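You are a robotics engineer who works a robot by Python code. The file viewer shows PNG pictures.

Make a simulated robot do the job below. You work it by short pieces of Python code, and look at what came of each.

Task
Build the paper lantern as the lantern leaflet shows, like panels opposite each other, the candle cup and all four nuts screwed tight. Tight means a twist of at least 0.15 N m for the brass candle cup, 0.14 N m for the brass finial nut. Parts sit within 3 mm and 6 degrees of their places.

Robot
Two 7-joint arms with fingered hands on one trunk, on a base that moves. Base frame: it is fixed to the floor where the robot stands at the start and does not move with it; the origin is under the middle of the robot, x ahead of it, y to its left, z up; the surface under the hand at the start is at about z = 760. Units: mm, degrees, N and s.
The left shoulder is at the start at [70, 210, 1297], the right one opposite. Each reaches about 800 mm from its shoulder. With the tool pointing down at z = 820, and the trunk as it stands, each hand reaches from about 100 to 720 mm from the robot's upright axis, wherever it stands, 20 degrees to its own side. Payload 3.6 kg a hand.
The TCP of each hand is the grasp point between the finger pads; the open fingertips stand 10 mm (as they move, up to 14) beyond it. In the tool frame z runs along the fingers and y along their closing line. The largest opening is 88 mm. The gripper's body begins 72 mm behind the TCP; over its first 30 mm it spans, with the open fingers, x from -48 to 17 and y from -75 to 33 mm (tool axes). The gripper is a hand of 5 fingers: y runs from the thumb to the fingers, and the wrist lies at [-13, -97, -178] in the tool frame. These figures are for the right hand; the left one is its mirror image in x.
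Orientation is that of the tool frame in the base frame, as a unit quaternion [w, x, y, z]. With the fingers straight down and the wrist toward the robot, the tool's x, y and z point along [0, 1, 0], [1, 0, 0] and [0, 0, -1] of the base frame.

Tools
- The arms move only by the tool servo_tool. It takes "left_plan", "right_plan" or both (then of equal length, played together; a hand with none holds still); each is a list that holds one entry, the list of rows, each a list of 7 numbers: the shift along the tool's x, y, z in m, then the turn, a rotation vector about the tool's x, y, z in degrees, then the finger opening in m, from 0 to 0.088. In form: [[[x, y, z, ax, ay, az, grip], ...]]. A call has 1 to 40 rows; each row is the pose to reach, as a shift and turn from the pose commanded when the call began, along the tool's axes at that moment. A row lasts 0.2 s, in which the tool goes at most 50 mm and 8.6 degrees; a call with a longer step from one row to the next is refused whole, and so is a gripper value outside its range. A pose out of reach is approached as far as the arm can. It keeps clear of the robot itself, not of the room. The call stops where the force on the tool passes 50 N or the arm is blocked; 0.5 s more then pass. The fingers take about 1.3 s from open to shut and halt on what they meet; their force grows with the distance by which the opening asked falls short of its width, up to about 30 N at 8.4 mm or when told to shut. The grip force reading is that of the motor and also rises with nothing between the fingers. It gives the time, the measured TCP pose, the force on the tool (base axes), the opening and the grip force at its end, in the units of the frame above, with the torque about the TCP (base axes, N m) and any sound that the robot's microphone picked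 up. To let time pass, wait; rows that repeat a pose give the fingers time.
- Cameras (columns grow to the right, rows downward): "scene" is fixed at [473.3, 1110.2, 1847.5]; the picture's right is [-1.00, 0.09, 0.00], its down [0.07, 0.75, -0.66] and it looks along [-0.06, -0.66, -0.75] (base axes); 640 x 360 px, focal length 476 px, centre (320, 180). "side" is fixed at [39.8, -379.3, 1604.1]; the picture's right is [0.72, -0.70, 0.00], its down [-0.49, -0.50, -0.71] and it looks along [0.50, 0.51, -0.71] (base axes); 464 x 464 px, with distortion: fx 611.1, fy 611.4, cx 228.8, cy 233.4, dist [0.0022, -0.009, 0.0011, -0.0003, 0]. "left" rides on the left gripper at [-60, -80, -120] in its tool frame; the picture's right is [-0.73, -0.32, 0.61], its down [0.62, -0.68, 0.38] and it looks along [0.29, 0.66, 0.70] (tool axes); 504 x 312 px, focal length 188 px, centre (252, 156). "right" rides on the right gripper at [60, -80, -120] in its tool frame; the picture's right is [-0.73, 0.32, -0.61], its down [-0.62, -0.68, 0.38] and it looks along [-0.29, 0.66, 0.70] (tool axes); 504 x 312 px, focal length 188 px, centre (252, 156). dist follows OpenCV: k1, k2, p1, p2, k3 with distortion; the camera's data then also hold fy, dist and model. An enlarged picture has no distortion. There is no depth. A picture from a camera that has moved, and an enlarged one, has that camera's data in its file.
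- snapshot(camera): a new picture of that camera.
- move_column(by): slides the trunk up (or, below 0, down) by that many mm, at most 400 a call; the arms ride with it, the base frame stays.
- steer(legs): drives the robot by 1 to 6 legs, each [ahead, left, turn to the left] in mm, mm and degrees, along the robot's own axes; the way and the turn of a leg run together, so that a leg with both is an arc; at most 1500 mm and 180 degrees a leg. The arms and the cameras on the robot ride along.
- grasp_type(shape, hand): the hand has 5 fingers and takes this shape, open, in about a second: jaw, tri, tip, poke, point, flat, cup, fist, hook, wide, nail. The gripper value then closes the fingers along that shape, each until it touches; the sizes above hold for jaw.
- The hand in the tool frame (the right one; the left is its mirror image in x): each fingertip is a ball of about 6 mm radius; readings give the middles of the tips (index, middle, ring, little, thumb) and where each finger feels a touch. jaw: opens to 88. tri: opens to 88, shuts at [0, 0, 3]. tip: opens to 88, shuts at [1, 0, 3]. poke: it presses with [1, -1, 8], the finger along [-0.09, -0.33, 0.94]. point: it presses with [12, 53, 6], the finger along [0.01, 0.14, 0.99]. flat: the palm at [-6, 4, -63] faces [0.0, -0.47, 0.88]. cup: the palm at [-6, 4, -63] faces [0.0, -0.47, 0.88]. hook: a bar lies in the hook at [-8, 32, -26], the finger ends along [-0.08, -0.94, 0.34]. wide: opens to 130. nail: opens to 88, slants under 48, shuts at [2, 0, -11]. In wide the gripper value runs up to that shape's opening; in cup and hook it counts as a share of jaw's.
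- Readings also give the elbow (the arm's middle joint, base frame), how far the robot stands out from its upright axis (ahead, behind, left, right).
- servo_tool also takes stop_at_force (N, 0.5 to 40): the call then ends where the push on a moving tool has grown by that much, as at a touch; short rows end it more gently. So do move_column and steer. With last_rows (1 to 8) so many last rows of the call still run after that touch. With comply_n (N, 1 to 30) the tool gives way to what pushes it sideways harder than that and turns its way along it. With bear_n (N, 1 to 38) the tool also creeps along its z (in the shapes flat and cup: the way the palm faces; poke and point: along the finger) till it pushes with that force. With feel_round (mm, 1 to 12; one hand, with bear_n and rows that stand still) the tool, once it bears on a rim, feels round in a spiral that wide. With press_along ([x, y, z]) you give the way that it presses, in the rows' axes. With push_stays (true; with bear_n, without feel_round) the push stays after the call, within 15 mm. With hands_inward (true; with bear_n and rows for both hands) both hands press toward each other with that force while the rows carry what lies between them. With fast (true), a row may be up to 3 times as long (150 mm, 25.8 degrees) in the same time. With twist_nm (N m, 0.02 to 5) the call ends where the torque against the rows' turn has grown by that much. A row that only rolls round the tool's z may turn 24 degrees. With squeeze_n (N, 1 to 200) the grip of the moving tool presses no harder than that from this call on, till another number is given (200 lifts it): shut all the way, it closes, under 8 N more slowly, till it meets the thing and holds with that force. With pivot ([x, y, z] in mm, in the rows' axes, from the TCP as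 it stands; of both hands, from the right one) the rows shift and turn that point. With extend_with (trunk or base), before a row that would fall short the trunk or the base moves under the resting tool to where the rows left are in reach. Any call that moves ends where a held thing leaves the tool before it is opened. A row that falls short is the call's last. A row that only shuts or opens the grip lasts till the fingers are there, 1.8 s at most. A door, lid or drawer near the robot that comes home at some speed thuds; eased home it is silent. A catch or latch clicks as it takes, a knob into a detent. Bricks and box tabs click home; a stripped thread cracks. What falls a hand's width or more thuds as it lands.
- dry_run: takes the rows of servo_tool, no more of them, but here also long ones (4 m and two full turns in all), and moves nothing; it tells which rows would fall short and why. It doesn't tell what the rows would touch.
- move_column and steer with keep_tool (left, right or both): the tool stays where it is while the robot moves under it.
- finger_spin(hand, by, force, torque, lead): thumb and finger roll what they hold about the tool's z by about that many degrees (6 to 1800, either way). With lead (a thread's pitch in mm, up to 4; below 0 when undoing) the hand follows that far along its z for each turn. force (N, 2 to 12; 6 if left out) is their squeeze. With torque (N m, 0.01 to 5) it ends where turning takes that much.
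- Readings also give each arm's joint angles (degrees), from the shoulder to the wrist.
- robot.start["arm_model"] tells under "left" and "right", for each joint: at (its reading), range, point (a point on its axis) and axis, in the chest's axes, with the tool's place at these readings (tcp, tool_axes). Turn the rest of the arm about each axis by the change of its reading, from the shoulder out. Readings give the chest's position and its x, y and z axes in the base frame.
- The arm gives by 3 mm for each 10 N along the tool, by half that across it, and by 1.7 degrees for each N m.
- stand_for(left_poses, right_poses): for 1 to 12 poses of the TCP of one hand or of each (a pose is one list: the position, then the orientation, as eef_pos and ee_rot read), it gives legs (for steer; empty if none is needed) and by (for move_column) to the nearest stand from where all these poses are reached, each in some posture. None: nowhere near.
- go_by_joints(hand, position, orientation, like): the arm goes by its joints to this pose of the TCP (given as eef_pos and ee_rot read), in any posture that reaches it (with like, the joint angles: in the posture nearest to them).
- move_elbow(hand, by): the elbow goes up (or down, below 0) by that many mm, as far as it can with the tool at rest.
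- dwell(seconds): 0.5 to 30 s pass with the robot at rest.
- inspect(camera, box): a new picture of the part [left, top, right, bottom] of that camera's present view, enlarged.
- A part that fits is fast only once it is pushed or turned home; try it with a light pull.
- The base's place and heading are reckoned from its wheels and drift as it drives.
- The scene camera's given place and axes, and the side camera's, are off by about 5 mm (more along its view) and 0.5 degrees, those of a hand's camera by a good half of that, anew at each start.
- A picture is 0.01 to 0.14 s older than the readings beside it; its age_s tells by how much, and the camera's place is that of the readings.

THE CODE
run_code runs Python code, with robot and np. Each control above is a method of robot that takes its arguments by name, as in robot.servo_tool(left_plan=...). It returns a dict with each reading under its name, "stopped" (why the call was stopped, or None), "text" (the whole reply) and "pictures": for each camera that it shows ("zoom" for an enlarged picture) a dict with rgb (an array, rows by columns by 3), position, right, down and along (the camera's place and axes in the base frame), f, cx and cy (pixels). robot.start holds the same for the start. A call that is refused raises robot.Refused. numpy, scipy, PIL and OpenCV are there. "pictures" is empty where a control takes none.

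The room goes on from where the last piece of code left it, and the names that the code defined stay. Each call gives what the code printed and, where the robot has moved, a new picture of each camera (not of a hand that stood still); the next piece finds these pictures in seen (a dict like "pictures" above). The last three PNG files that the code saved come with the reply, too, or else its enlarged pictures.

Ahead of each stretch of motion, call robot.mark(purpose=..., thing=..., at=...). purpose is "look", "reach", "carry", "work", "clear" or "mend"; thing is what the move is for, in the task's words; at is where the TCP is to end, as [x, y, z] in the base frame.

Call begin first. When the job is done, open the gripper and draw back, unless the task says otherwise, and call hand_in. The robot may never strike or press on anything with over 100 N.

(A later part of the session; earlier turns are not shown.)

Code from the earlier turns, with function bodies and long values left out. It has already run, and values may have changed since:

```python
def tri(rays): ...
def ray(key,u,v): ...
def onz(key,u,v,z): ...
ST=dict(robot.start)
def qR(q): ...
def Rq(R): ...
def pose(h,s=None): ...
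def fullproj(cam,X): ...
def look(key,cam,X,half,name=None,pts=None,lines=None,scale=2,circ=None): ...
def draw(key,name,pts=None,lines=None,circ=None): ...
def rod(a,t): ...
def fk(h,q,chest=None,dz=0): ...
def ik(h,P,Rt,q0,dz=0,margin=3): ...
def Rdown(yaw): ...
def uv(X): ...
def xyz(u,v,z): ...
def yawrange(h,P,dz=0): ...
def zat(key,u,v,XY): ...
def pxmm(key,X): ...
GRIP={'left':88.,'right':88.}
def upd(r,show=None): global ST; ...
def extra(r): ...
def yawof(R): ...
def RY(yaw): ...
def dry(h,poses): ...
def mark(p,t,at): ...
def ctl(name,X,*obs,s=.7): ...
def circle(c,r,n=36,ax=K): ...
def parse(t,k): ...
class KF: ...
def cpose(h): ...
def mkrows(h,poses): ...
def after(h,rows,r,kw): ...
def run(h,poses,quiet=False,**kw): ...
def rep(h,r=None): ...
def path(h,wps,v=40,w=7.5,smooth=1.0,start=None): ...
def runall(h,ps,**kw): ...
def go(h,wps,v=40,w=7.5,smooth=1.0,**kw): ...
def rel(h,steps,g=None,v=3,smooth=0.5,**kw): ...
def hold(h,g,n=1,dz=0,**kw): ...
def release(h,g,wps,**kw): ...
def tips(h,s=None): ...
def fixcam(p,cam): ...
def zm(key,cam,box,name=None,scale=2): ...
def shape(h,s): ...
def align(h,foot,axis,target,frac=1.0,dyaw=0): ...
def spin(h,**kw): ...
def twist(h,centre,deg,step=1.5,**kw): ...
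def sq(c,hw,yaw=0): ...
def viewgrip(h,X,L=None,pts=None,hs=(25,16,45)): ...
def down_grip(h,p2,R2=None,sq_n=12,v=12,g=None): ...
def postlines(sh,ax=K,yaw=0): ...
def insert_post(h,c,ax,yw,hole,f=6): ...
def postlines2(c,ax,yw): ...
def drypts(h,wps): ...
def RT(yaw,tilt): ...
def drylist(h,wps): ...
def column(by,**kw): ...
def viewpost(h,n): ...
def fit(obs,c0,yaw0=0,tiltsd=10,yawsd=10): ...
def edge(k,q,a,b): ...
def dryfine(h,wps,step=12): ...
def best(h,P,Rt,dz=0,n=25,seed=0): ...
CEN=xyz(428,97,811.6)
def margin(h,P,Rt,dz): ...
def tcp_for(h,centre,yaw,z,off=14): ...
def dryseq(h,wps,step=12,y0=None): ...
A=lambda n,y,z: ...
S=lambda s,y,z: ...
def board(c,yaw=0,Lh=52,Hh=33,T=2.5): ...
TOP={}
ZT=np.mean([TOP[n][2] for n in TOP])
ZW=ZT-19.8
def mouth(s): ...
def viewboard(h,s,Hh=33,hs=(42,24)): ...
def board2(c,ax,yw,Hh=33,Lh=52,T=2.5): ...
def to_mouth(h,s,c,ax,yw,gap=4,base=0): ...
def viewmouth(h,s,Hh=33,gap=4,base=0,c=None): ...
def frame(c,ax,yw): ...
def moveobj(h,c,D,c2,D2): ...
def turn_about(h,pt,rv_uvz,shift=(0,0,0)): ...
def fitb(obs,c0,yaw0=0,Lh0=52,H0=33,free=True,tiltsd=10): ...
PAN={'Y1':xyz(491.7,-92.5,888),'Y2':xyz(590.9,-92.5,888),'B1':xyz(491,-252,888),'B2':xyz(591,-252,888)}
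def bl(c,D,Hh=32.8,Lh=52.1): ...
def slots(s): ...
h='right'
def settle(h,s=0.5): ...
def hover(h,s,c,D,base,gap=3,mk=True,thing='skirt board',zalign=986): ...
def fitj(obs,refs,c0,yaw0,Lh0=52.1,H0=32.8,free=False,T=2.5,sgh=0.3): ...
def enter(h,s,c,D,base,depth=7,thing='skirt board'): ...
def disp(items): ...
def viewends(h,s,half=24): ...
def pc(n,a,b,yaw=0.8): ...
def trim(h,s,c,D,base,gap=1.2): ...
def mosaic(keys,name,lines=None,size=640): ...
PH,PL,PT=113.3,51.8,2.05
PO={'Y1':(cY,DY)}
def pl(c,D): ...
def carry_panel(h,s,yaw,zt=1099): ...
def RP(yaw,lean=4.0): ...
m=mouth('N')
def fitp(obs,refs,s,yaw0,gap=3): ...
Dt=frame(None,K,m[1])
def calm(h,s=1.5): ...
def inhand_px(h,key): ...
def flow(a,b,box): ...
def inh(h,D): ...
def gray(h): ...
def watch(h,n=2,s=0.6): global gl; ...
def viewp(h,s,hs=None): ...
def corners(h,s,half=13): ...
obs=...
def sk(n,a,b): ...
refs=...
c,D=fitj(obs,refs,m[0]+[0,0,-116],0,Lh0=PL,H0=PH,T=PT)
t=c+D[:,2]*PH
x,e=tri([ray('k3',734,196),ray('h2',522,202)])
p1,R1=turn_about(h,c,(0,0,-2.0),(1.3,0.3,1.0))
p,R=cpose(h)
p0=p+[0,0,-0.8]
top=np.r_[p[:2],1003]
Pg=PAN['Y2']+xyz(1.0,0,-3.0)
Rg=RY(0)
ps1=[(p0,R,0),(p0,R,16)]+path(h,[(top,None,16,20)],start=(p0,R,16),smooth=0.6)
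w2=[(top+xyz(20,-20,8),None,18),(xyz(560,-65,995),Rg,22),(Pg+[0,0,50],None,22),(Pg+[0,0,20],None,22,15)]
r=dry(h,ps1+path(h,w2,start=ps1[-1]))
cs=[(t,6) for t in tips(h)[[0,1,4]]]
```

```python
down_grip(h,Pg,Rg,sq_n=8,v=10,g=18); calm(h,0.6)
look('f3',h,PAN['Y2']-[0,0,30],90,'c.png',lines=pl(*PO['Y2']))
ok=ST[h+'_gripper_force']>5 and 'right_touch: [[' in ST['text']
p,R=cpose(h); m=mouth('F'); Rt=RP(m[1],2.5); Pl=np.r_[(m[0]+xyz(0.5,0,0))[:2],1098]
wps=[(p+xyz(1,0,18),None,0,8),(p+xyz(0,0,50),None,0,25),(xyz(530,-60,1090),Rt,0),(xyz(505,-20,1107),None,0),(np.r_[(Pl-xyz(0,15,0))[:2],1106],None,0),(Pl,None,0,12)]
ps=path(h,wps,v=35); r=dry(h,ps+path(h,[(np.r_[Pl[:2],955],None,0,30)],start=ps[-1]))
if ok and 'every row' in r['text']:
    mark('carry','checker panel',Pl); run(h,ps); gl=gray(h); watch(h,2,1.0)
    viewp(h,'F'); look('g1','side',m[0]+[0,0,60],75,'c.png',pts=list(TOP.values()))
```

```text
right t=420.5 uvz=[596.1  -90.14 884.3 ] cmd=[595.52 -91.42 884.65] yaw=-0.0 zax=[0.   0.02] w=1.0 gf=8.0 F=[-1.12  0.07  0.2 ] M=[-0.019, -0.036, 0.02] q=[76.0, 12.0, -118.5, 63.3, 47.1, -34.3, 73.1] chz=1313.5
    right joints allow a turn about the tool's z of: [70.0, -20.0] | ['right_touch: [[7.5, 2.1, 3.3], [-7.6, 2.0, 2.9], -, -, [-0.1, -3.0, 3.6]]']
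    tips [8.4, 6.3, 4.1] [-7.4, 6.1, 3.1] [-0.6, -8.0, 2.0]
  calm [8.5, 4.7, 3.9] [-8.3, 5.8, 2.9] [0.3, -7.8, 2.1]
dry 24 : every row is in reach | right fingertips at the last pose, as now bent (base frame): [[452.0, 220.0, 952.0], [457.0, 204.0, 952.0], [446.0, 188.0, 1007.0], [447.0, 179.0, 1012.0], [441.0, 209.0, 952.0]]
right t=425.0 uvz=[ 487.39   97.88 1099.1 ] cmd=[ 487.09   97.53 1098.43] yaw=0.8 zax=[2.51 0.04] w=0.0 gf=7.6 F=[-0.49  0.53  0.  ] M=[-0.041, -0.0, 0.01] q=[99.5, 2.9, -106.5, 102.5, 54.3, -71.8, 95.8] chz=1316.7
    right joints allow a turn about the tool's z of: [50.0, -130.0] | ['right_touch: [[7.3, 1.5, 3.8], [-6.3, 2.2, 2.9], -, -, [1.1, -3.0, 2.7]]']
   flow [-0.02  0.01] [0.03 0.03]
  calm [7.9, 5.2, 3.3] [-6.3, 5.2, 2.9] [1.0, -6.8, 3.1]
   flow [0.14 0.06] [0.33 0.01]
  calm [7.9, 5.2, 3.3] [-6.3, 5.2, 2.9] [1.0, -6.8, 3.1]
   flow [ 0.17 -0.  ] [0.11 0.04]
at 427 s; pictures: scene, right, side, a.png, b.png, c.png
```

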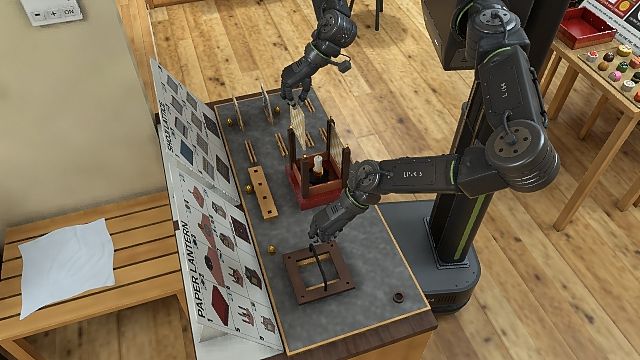

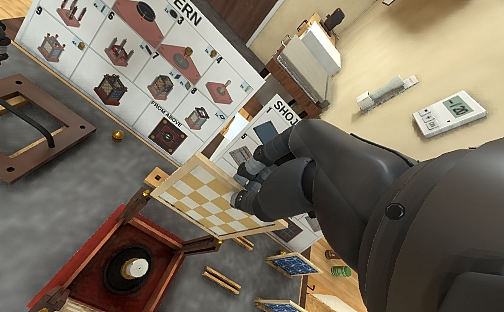

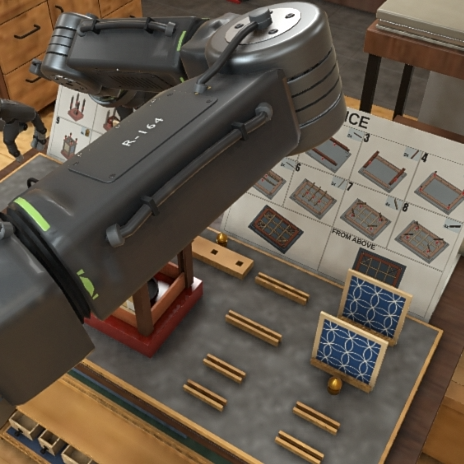

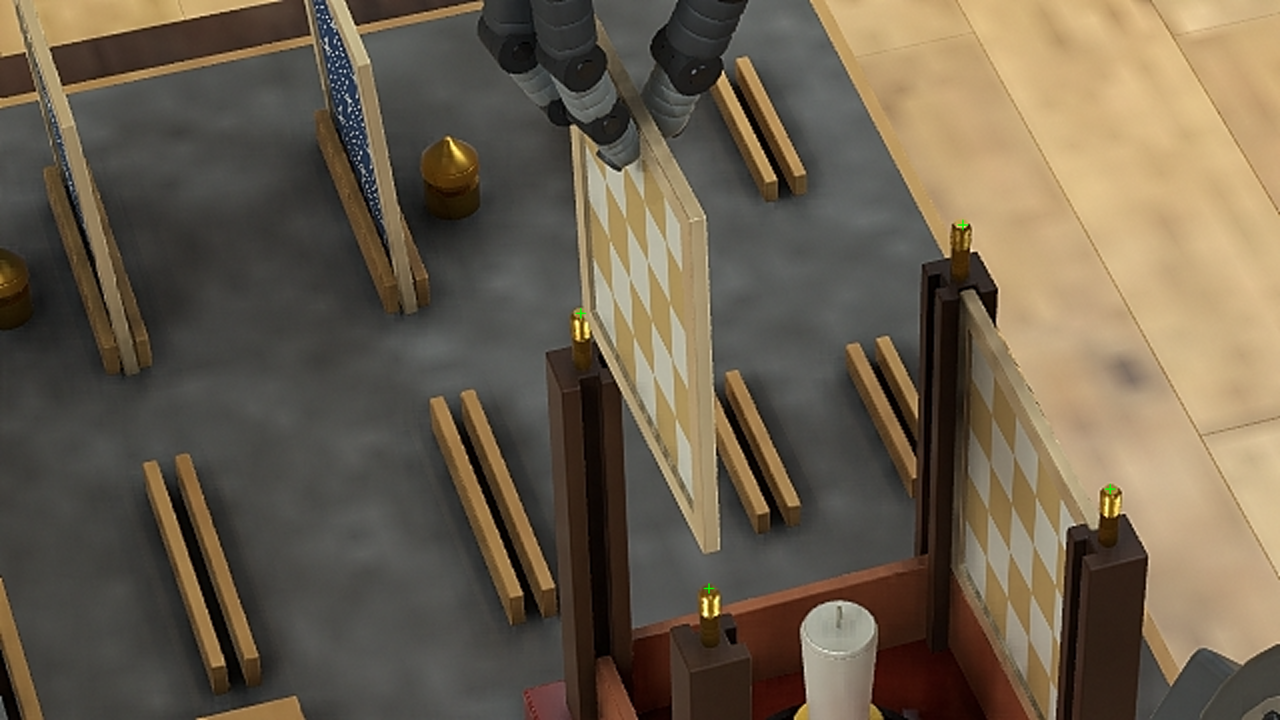

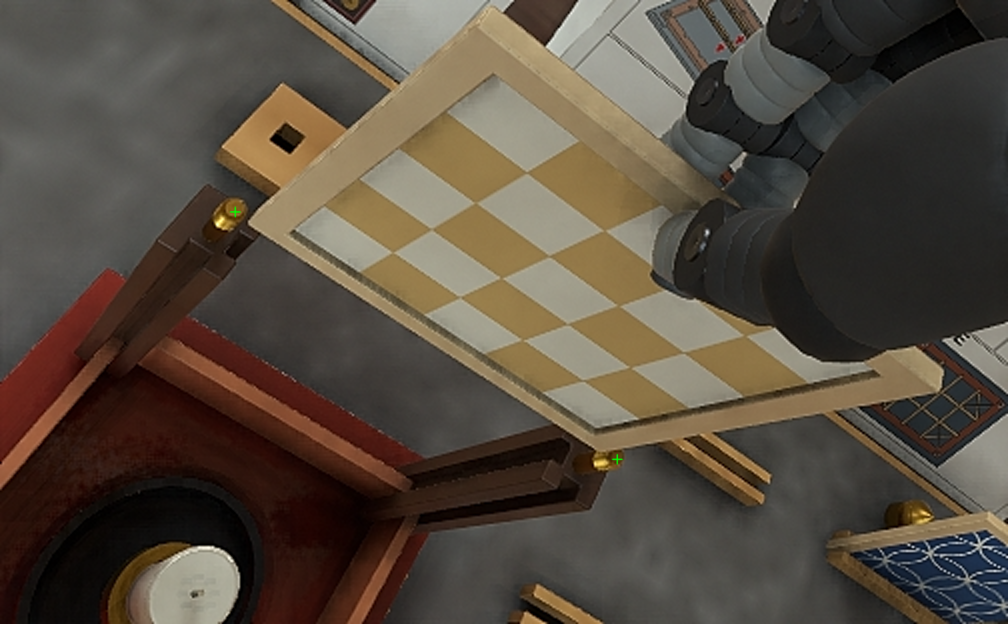

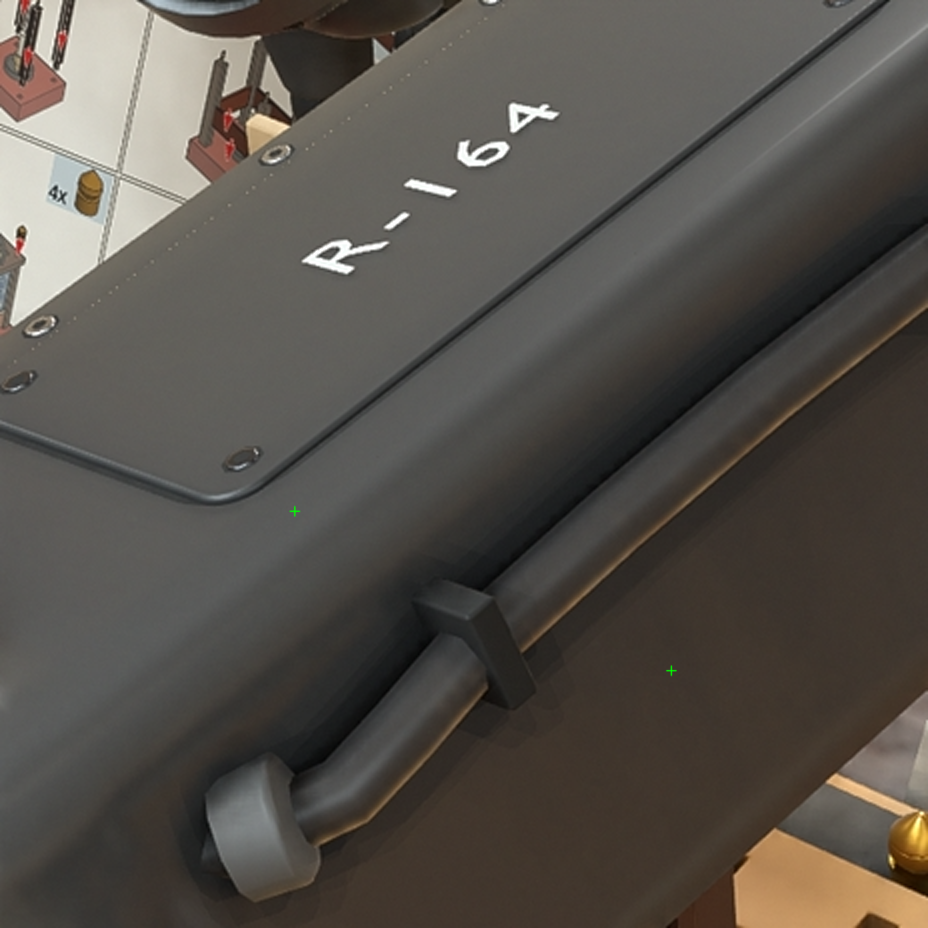

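```python
obs=[('g2',(691,220),(1,1,1)),('g2',(706,217),(-1,1,1)),('g2',(704,554),(1,1,0)),('g2',(719,550),(-1,1,0)),('g2',(589,324),(1,-1,0)),
('g3',(476,21),(-1,1,1)),('g3',(490,6),(1,1,1)),('g3',(249,223),(-1,1,0)),('g3',(598,451),(-1,-1,0)),('g3',(940,391),(-1,-1,1))]
refs=[('g3',(235,209),TOP['FL']),('g3',(614,459),TOP['FR']),('g3',(589,509),pc('FR',-8.4,-8.4)),('g3',(159,241),pc('FL',-8.4,8.4))]
c,D=fitp(obs,refs,'F',0,25); inh(h,D)
if np.linalg.norm((c-m[0])[:2])<8:
    hover(h,'F',c,D,0,gap=3,thing='checker panel',zalign=986); watch(h,1); corners(h,'F')
```

```text
fit [484.63  99.73 988.04] lean [ 0.23 -2.3 ] yaw 1.4 Lh,H [ 51.78 113.31] cam [-0.19  0.58 -0.31 -0.08 -0.06  0.15] sd [0.14 0.25 0.29 0.11 0.13 0.14 0.05 0.05] res [0.2 0.1 0.3 0.3 1.6 0.5 0.3 0.6 0.4 0.9 0.1 0.6 0.4 0.2]
 ends [483.36 151.46 990.12] [485.91  48.01 985.96]
want ends [485.58 149.14] [487.07  45.56]
in hand [ 2.73  2.28 -0.5 ]
to [ 487.71   99.03 1075.16] 0.37539155847932193 [ 2.75 -2.25]
right t=428.8 uvz=[ 486.78   97.93 1073.1 ] cmd=[ 487.51   98.83 1074.78] yaw=0.4 zax=[ 2.77 -2.22] w=0.0 gf=8.0 F=[ 0.41  0.   -0.8 ] M=[0.005, -0.022, 0.04] q=[101.0, -0.6, -111.7, 100.7, 54.2, -69.7, 99.4] chz=1309.9
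    right joints allow a turn about the tool's z of: [50.0, -50.0] | ['right_touch: [[7.4, 2.1, 4.9], [-6.3, 2.0, 2.4], -, -, [1.5, -3.6, 3.4]]']
   flow [ 3.07 -0.98] [2.68 2.37]
  calm [8.1, 5.6, 4.7] [-6.3, 5.2, 2.9] [1.0, -6.8, 3.1]
   flow [-0.    0.19] [0.21 0.09]
at 429 s; pictures: scene, right, side, b.png, c.png, a.png
```

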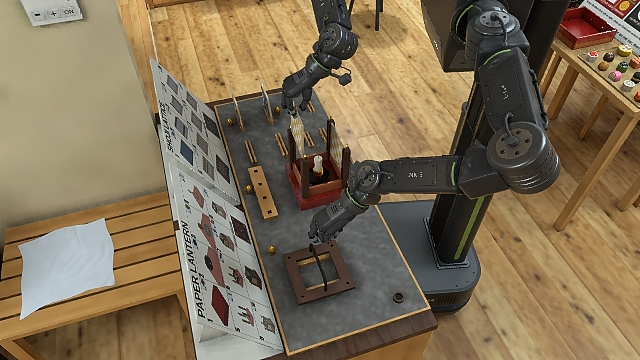

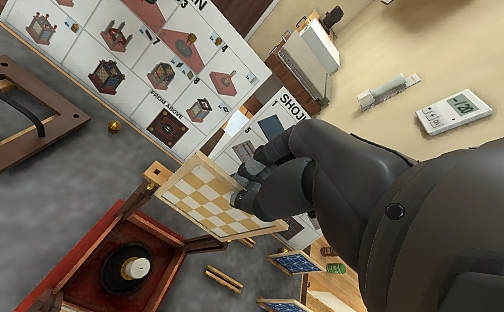

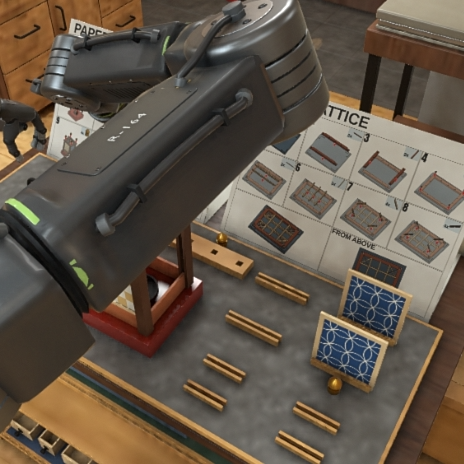

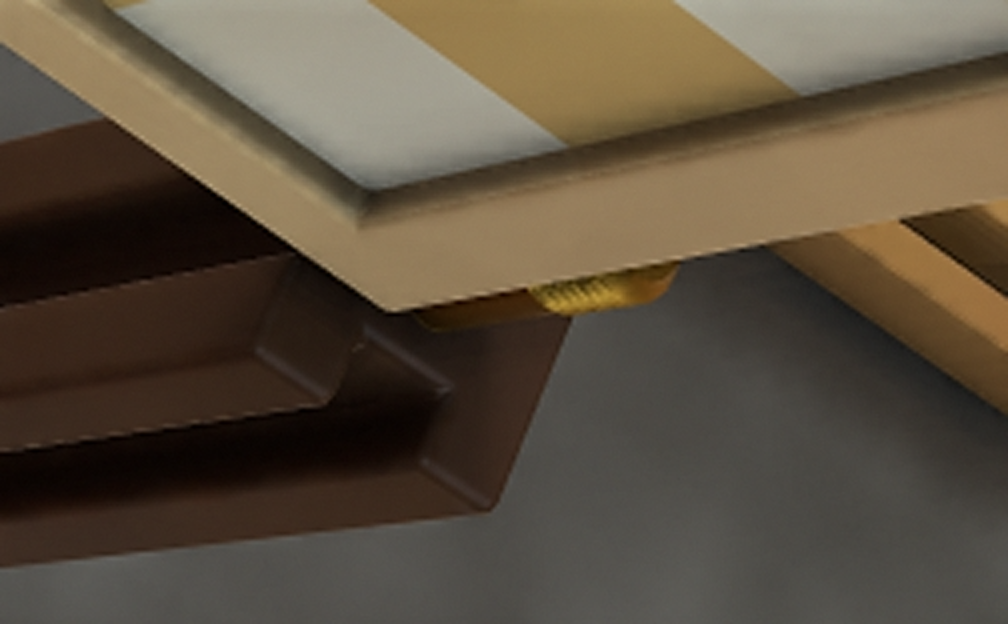

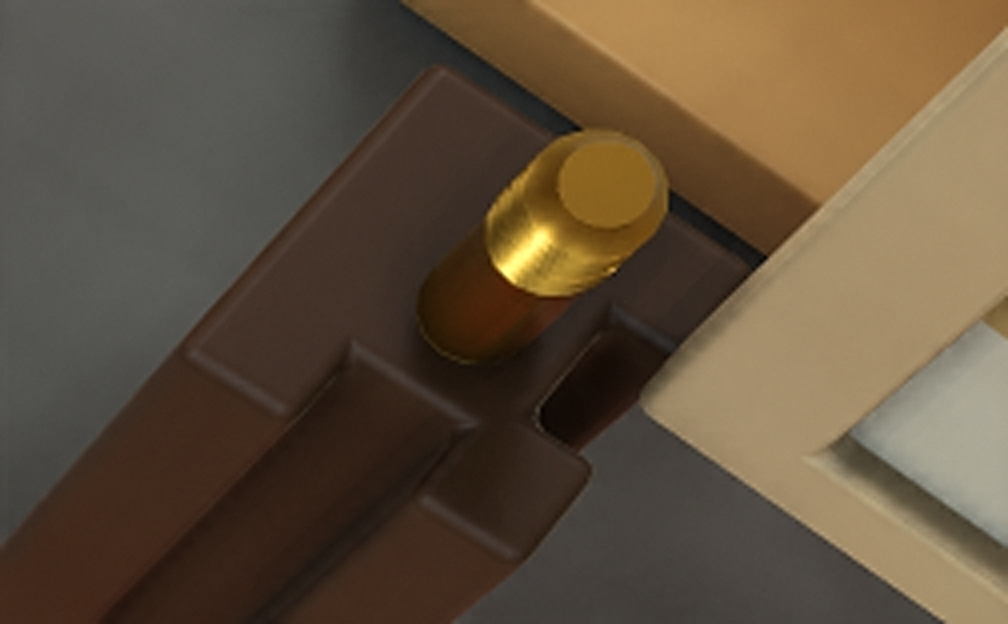

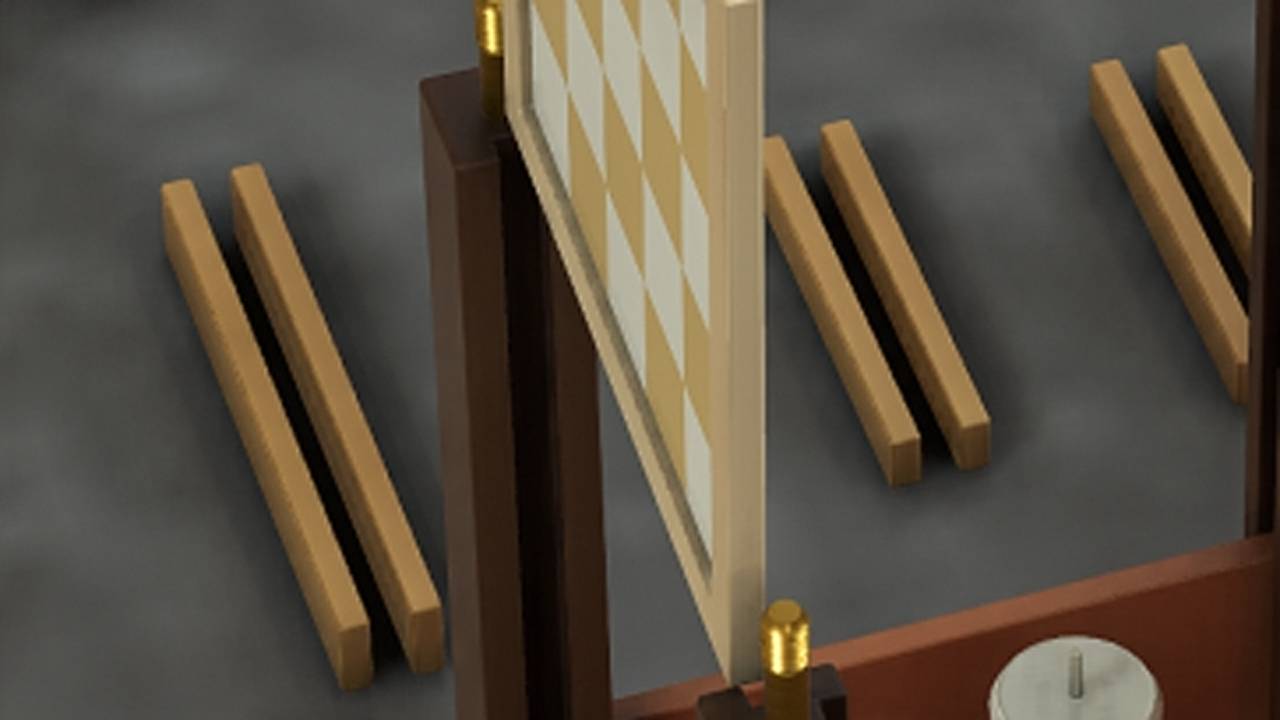

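```python
obs=[('k3',(505,112),(1,-1,0)),('k3',(733,687),(1,1,0)),('k3',(727,4),(1,1,1)),('k3',(766,590),(-1,1,0),(-1,1,1)),
('h2',(638,404),(-1,1,0)),('h1',(390,314),(-1,-1,0)),('h2',(1005,28),(-1,1,0),(-1,1,1)),('h1',(1005,198),(-1,-1,0),(-1,-1,1))]
refs=[('h2',(607,184),TOP['FL']),('h1',(492,509),pc('FR',-8.4,-8.4)),('h1',(256,353),pc('FR',-8.4,8.4)),('h2',(190,352),pc('FL',-8.4,8.4)),('h2',(518,562),pc('FL',-8.4,-8.4)),('h2',(440,67),pc('FL',8.4,8.4))]
c,D=fitp(obs,refs,'F',0,2); inh(h,D); print(uv(onz('k3',786,612,ZT)))
```

```text
fit [486.7   95.02 962.24] lean [-0.45  1.6 ] yaw -1.3 Lh,H [ 51.83 113.3 ] cam [0.45 0.78 0.19 0.06 0.28 0.  ] sd [0.15 0.22 0.31 0.14 0.18 0.15 0.05 0.05] res [0.4 0.3 0.2 0.2 0.2 0.3 0.4 0.2 0.2 0.1 0.3 0.2 0.2 0.2]
 ends [487.93 146.81 960.8 ] [485.47  43.23 963.67]
want ends [485.58 149.14] [487.07  45.56]
in hand [2.35 0.57 1.65]
[485.56 155.71 980.75]
at 429 s; pictures: none, as the robot has not moved
```

```python
import inspect as _i
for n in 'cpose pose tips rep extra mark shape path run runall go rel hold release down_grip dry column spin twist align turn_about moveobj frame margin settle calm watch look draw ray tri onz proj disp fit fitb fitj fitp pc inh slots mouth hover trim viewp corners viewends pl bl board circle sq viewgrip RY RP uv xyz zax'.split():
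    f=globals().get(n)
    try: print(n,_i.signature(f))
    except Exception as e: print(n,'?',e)
print(uv(cpose('right')[0]),uv(pose('right')[0]),GRIP)
print(uv(c),D, m)
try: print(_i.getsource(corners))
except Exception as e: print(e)
```

```text
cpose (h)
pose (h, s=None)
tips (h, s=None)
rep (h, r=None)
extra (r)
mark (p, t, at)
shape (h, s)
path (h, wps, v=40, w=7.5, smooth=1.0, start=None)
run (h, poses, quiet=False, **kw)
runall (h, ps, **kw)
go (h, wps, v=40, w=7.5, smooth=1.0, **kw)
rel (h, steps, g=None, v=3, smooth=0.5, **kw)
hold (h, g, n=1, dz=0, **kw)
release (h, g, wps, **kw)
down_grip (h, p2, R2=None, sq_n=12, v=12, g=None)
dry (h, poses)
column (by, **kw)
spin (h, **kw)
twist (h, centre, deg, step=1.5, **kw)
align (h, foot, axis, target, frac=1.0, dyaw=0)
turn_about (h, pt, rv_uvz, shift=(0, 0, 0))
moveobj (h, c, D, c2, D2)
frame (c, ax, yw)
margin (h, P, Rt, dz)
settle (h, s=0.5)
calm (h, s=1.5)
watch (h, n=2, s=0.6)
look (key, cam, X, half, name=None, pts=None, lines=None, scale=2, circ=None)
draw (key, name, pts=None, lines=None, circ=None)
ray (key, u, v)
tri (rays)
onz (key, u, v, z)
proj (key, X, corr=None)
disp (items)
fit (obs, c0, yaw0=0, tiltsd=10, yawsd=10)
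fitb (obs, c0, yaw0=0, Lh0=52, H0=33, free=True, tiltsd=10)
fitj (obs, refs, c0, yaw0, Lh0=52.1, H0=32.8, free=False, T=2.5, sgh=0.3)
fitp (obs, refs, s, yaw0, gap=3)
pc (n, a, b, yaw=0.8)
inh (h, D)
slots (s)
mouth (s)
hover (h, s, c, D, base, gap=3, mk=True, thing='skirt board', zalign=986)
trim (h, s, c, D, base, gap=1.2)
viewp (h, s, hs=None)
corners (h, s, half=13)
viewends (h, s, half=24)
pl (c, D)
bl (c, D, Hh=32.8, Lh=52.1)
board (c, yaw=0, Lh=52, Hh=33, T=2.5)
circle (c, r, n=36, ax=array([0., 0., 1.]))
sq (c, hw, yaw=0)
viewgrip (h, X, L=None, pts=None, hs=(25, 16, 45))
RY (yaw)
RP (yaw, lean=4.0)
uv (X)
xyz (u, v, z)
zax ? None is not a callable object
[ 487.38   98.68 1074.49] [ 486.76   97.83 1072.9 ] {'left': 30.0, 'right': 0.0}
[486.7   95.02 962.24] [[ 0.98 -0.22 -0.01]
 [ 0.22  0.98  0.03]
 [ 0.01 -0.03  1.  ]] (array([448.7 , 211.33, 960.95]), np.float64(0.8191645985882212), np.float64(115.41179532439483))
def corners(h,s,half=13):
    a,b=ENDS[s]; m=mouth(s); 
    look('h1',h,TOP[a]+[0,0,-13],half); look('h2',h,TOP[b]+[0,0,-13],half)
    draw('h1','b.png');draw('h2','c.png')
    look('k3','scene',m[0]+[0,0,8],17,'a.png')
at 429 s; pictures: none, as the robot has not moved
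```

```python
corners(h,'F')
draw('h1','b.png',lines=pl(c,D));draw('h2','c.png',lines=pl(c,D));draw('k3','a.png',lines=pl(c,D))
```

```text
at 429 s; pictures: b.png, c.png, a.png
```

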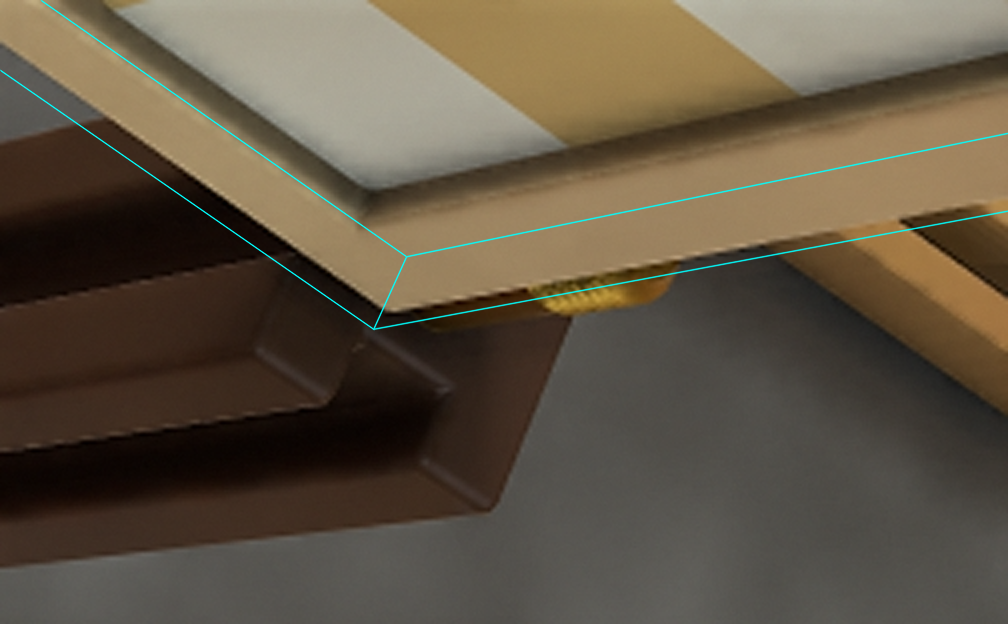

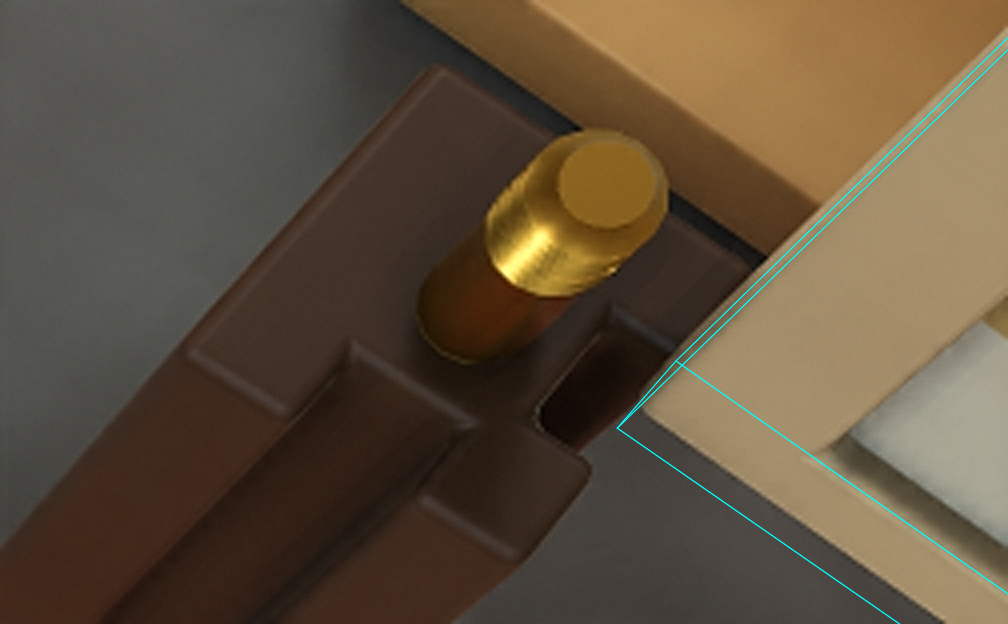

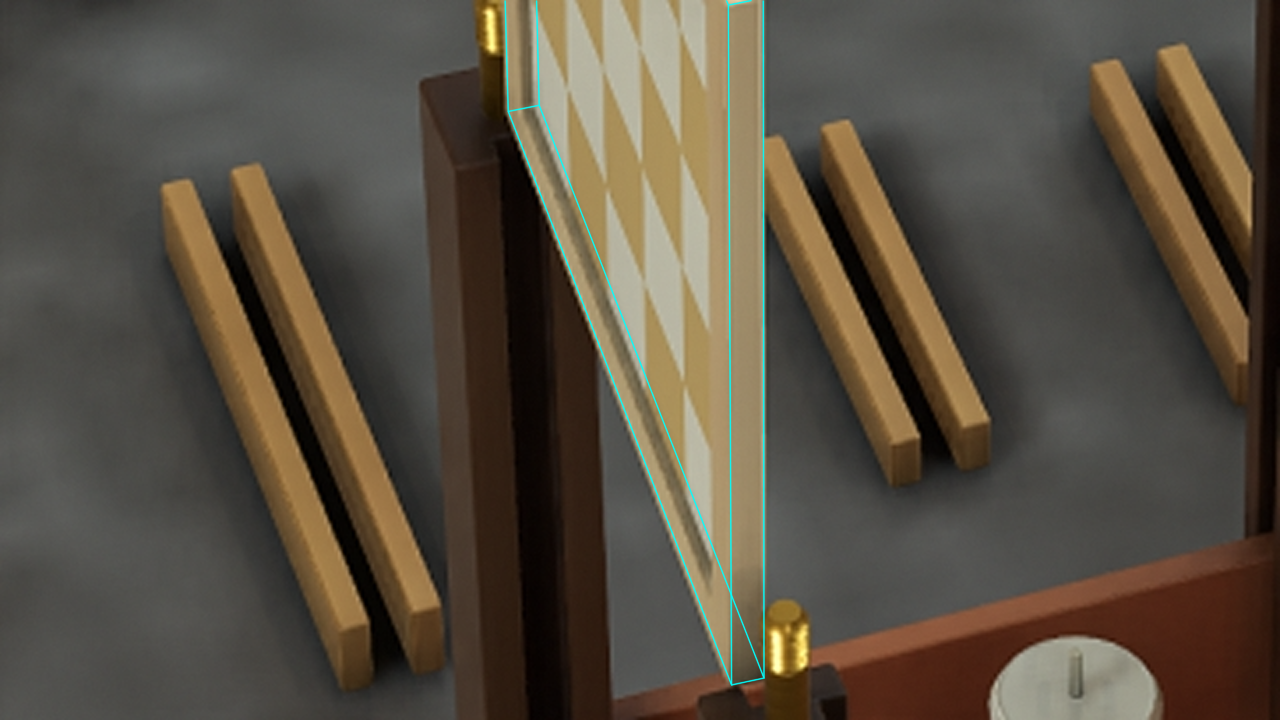

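```python
ax=xyz(-0.004,0.009,1); ax/=np.linalg.norm(ax)
D2=frame(None,ax,0.8); c2=xyz(486.3,97.3,963.0)
print(uv(D2[:,1]),uv(D2[:,2]))
p2,R2=moveobj(h,c,D,c2,D2); p,R=cpose(h)
print(uv(p2)-uv(p),yawof(R2))
mark('carry','checker panel',p2)
r=go(h,[(p+[0,0,1.0]+(p2-p)*0.2,None,0,1.5),(p2,R2,0,1.5)],w=1.2,smooth=0.5)
corners(h,'F')
```

```text
[-0.01  1.   -0.01] [-0.    0.01  1.  ]
[0.01 0.21 0.81] 2.4830131200749577
right t=430.4 uvz=[ 488.84  100.   1074.8 ] cmd=[ 487.61   99.05 1075.21] yaw=2.5 zax=[ 2.59 -1.07] w=0.0 gf=8.1 F=[ 0.78 -0.6  -0.1 ] M=[-0.046, 0.022, 0.0] q=[101.0, 0.3, -111.4, 100.9, 54.3, -68.1, 97.5] chz=1309.9
    right joints allow a turn about the tool's z of: [50.0, -50.0] | ['right_touch: [[8.0, 2.4, 3.9], [-5.9, 1.4, 2.8], -, -, [1.0, -2.5, 3.2]]']
at 430 s; pictures: scene, side, b.png, c.png, a.png
```

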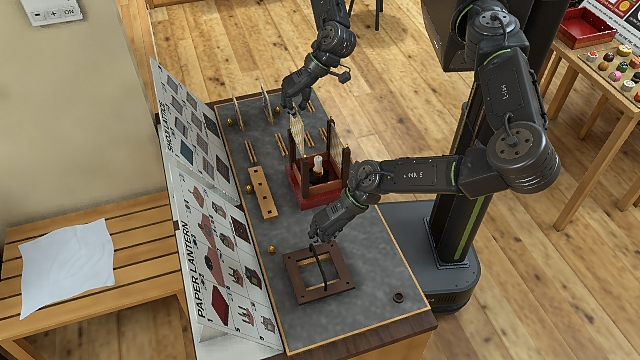

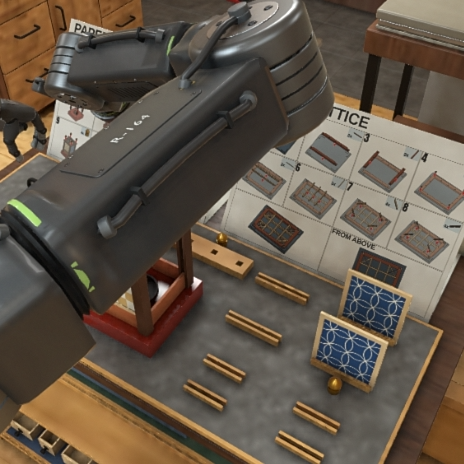

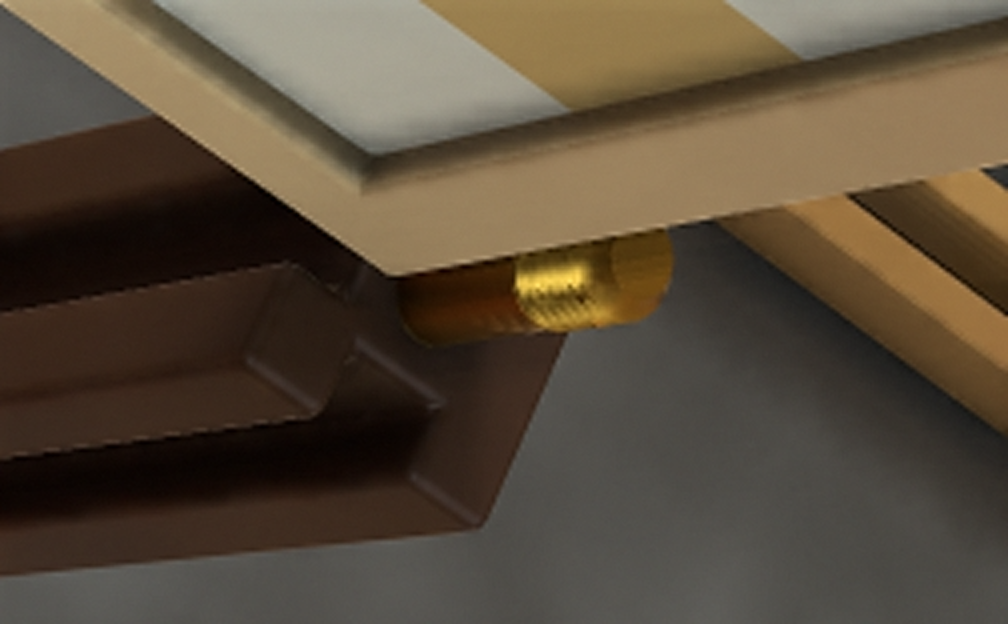

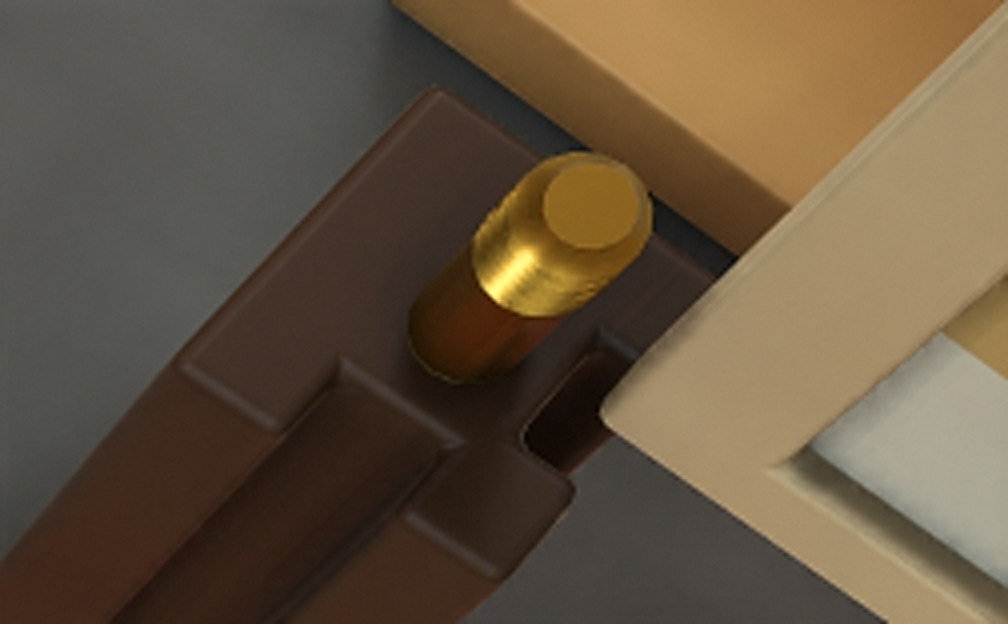

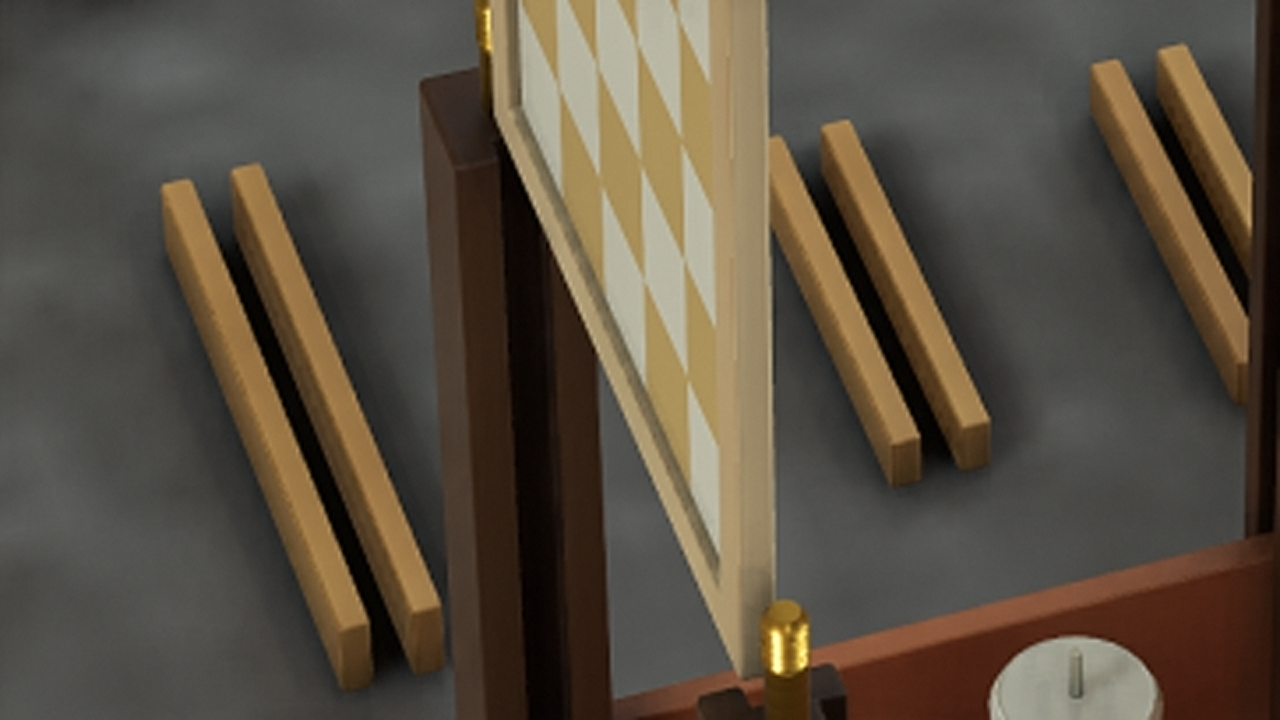

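```python
obs=[('h1',(392,277),(-1,-1,0)),('h1',(0,5),(-1,-1,0),(-1,1,0)),('h1',(1008,160),(-1,-1,0),(-1,-1,1)),
('h2',(600,420),(-1,1,0)),('h2',(885,622),(-1,1,0),(-1,-1,0)),
('k3',(737,680),(1,1,0)),('k3',(493,118),(1,-1,0)),('k3',(766,5),(-1,1,0),(-1,1,1)),('k3',(773,590),(-1,1,0),(-1,1,1))]
refs=[('h1',(484,527),pc('FR',-8.6,-8.6)),('h1',(290,262),pc('FR',-8.6,8.6)),
('h2',(178,360),pc('FL',-8.6,8.6)),('h2',(436,85),pc('FL',8.6,8.6)),('h2',(502,578),pc('FL',-8.6,-8.6)),('h2',(592,205),TOP['FL'])]
c,D=fitp(obs,refs,'F',0.8)
```

```text
fit [486.64  94.86 961.75] lean [-0.54  0.48] yaw -0.3 Lh,H [ 51.85 113.3 ] cam [ 0.7  -0.53 -0.72  0.75 -0.15 -0.91] sd [0.15 0.22 0.32 0.26 0.18 0.15 0.05 0.05] res [0.6 0.4 0.1 0.9 0.1 0.3 1.2 0.1 0.3 2.7 3.7 0.  0.2 0.3 0.3]
 ends [486.95 146.71 961.32] [486.33  43.01 962.19]
want ends [485.58 149.14] [487.07  45.56]
at 430 s; pictures: none, as the robot has not moved
```

```python
refs=[('h1',(484,528),pc('FR',-8.6,-8.6)),('h1',(290,262),pc('FR',-3.25,8.6)),('h1',(318,419),pc('FR',-8.6,3.25)),
('h2',(178,360),pc('FL',-8.6,8.6)),('h2',(436,85),pc('FL',8.6,8.6)),('h2',(502,578),pc('FL',-8.6,-8.6)),('h2',(592,205),TOP['FL'])]
c,D=fitp(obs,refs,'F',0.8)
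```

```text
fit [487.33  95.67 962.92] lean [-0.36  0.9 ] yaw 0.2 Lh,H [ 51.81 113.3 ] cam [-0.31  0.03 -0.34  0.14 -0.17 -0.1 ] sd [0.15 0.22 0.32 0.26 0.18 0.15 0.05 0.05] res [0.2 0.1 0.  0.3 0.1 0.3 0.2 0.1 0.2 0.1 0.3 0.2 0.1 0.2 0.1 0.1]
 ends [487.12 147.47 962.1 ] [487.54  43.86 963.74]
want ends [485.58 149.14] [487.07  45.56]
at 430 s; pictures: none, as the robot has not moved
```

```python
p2,R2=turn_about(h,c,(0,0,0.6),(-0.9,1.6,0))
mark('carry','checker panel',p2-[0,0,7])
r=go(h,[(p2,R2,0,1.5),(p2-[0,0,0.7],None,0,0.7),(p2-[0,0,7],None,0,2.5)],w=1.2,smooth=0.4)
corners(h,'F')
```

```text
right t=432.0 uvz=[ 485.15  100.5  1067.2 ] cmd=[ 486.48  100.64 1068.08] yaw=3.0 zax=[ 2.64 -1.02] w=0.0 gf=7.9 F=[-0.1  -0.39 -0.2 ] M=[0.005, -0.022, -0.01] q=[100.0, 0.4, -111.9, 101.2, 52.7, -67.5, 98.1] chz=1309.9
    right joints allow a turn about the tool's z of: [50.0, -50.0] | ['right_touch: [[8.4, 2.8, 4.4], [-6.6, 1.7, 3.2], -, -, [1.7, -3.2, 2.8]]']
at 432 s; pictures: scene, right, side, b.png, c.png, a.png
```

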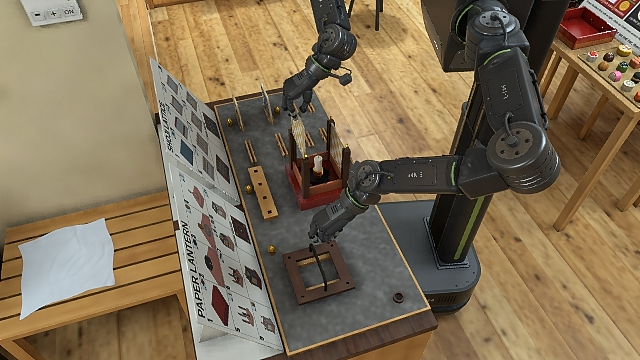

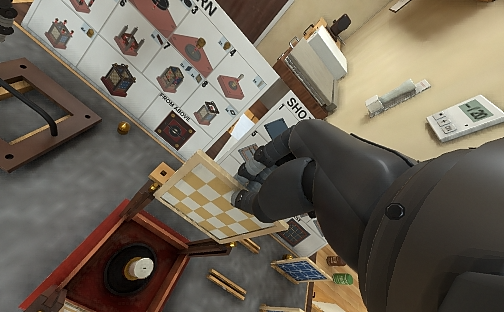

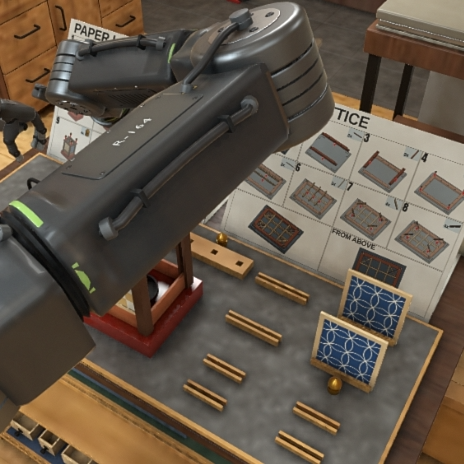

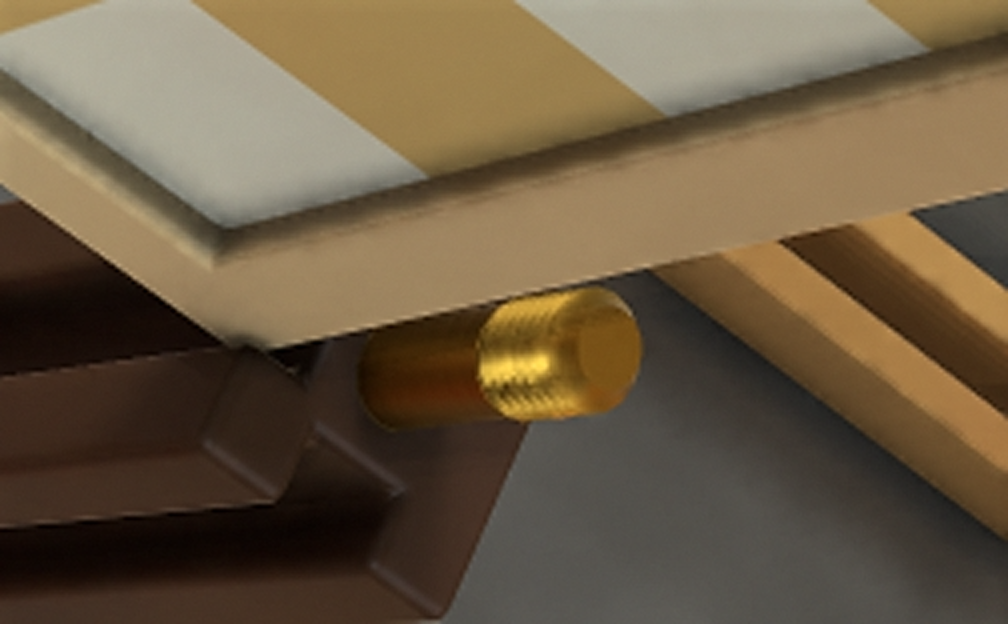

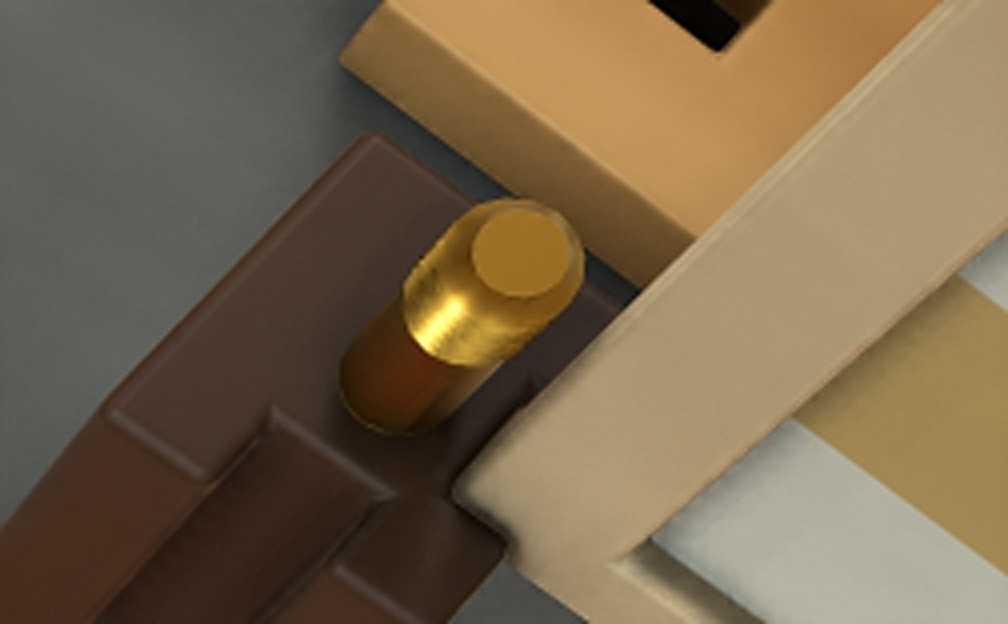

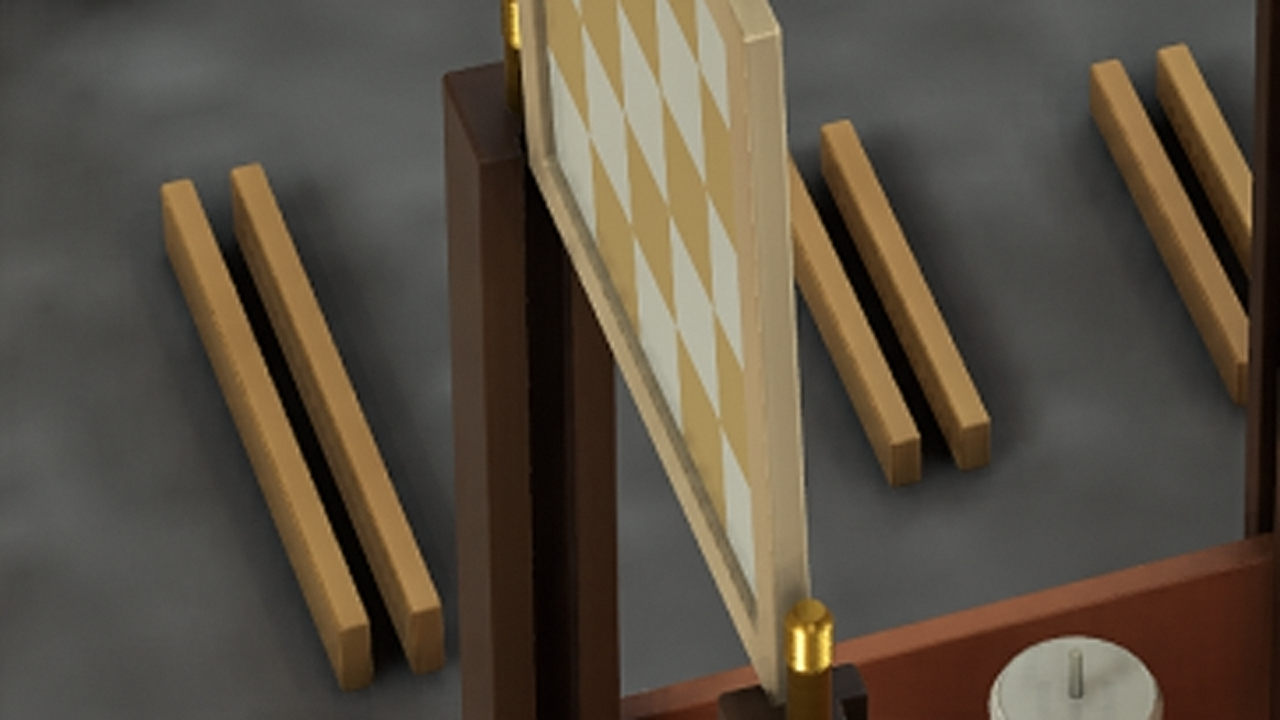

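```python
viewp(h,'F')
```

```text
at 432 s; pictures: a.png, b.png
```

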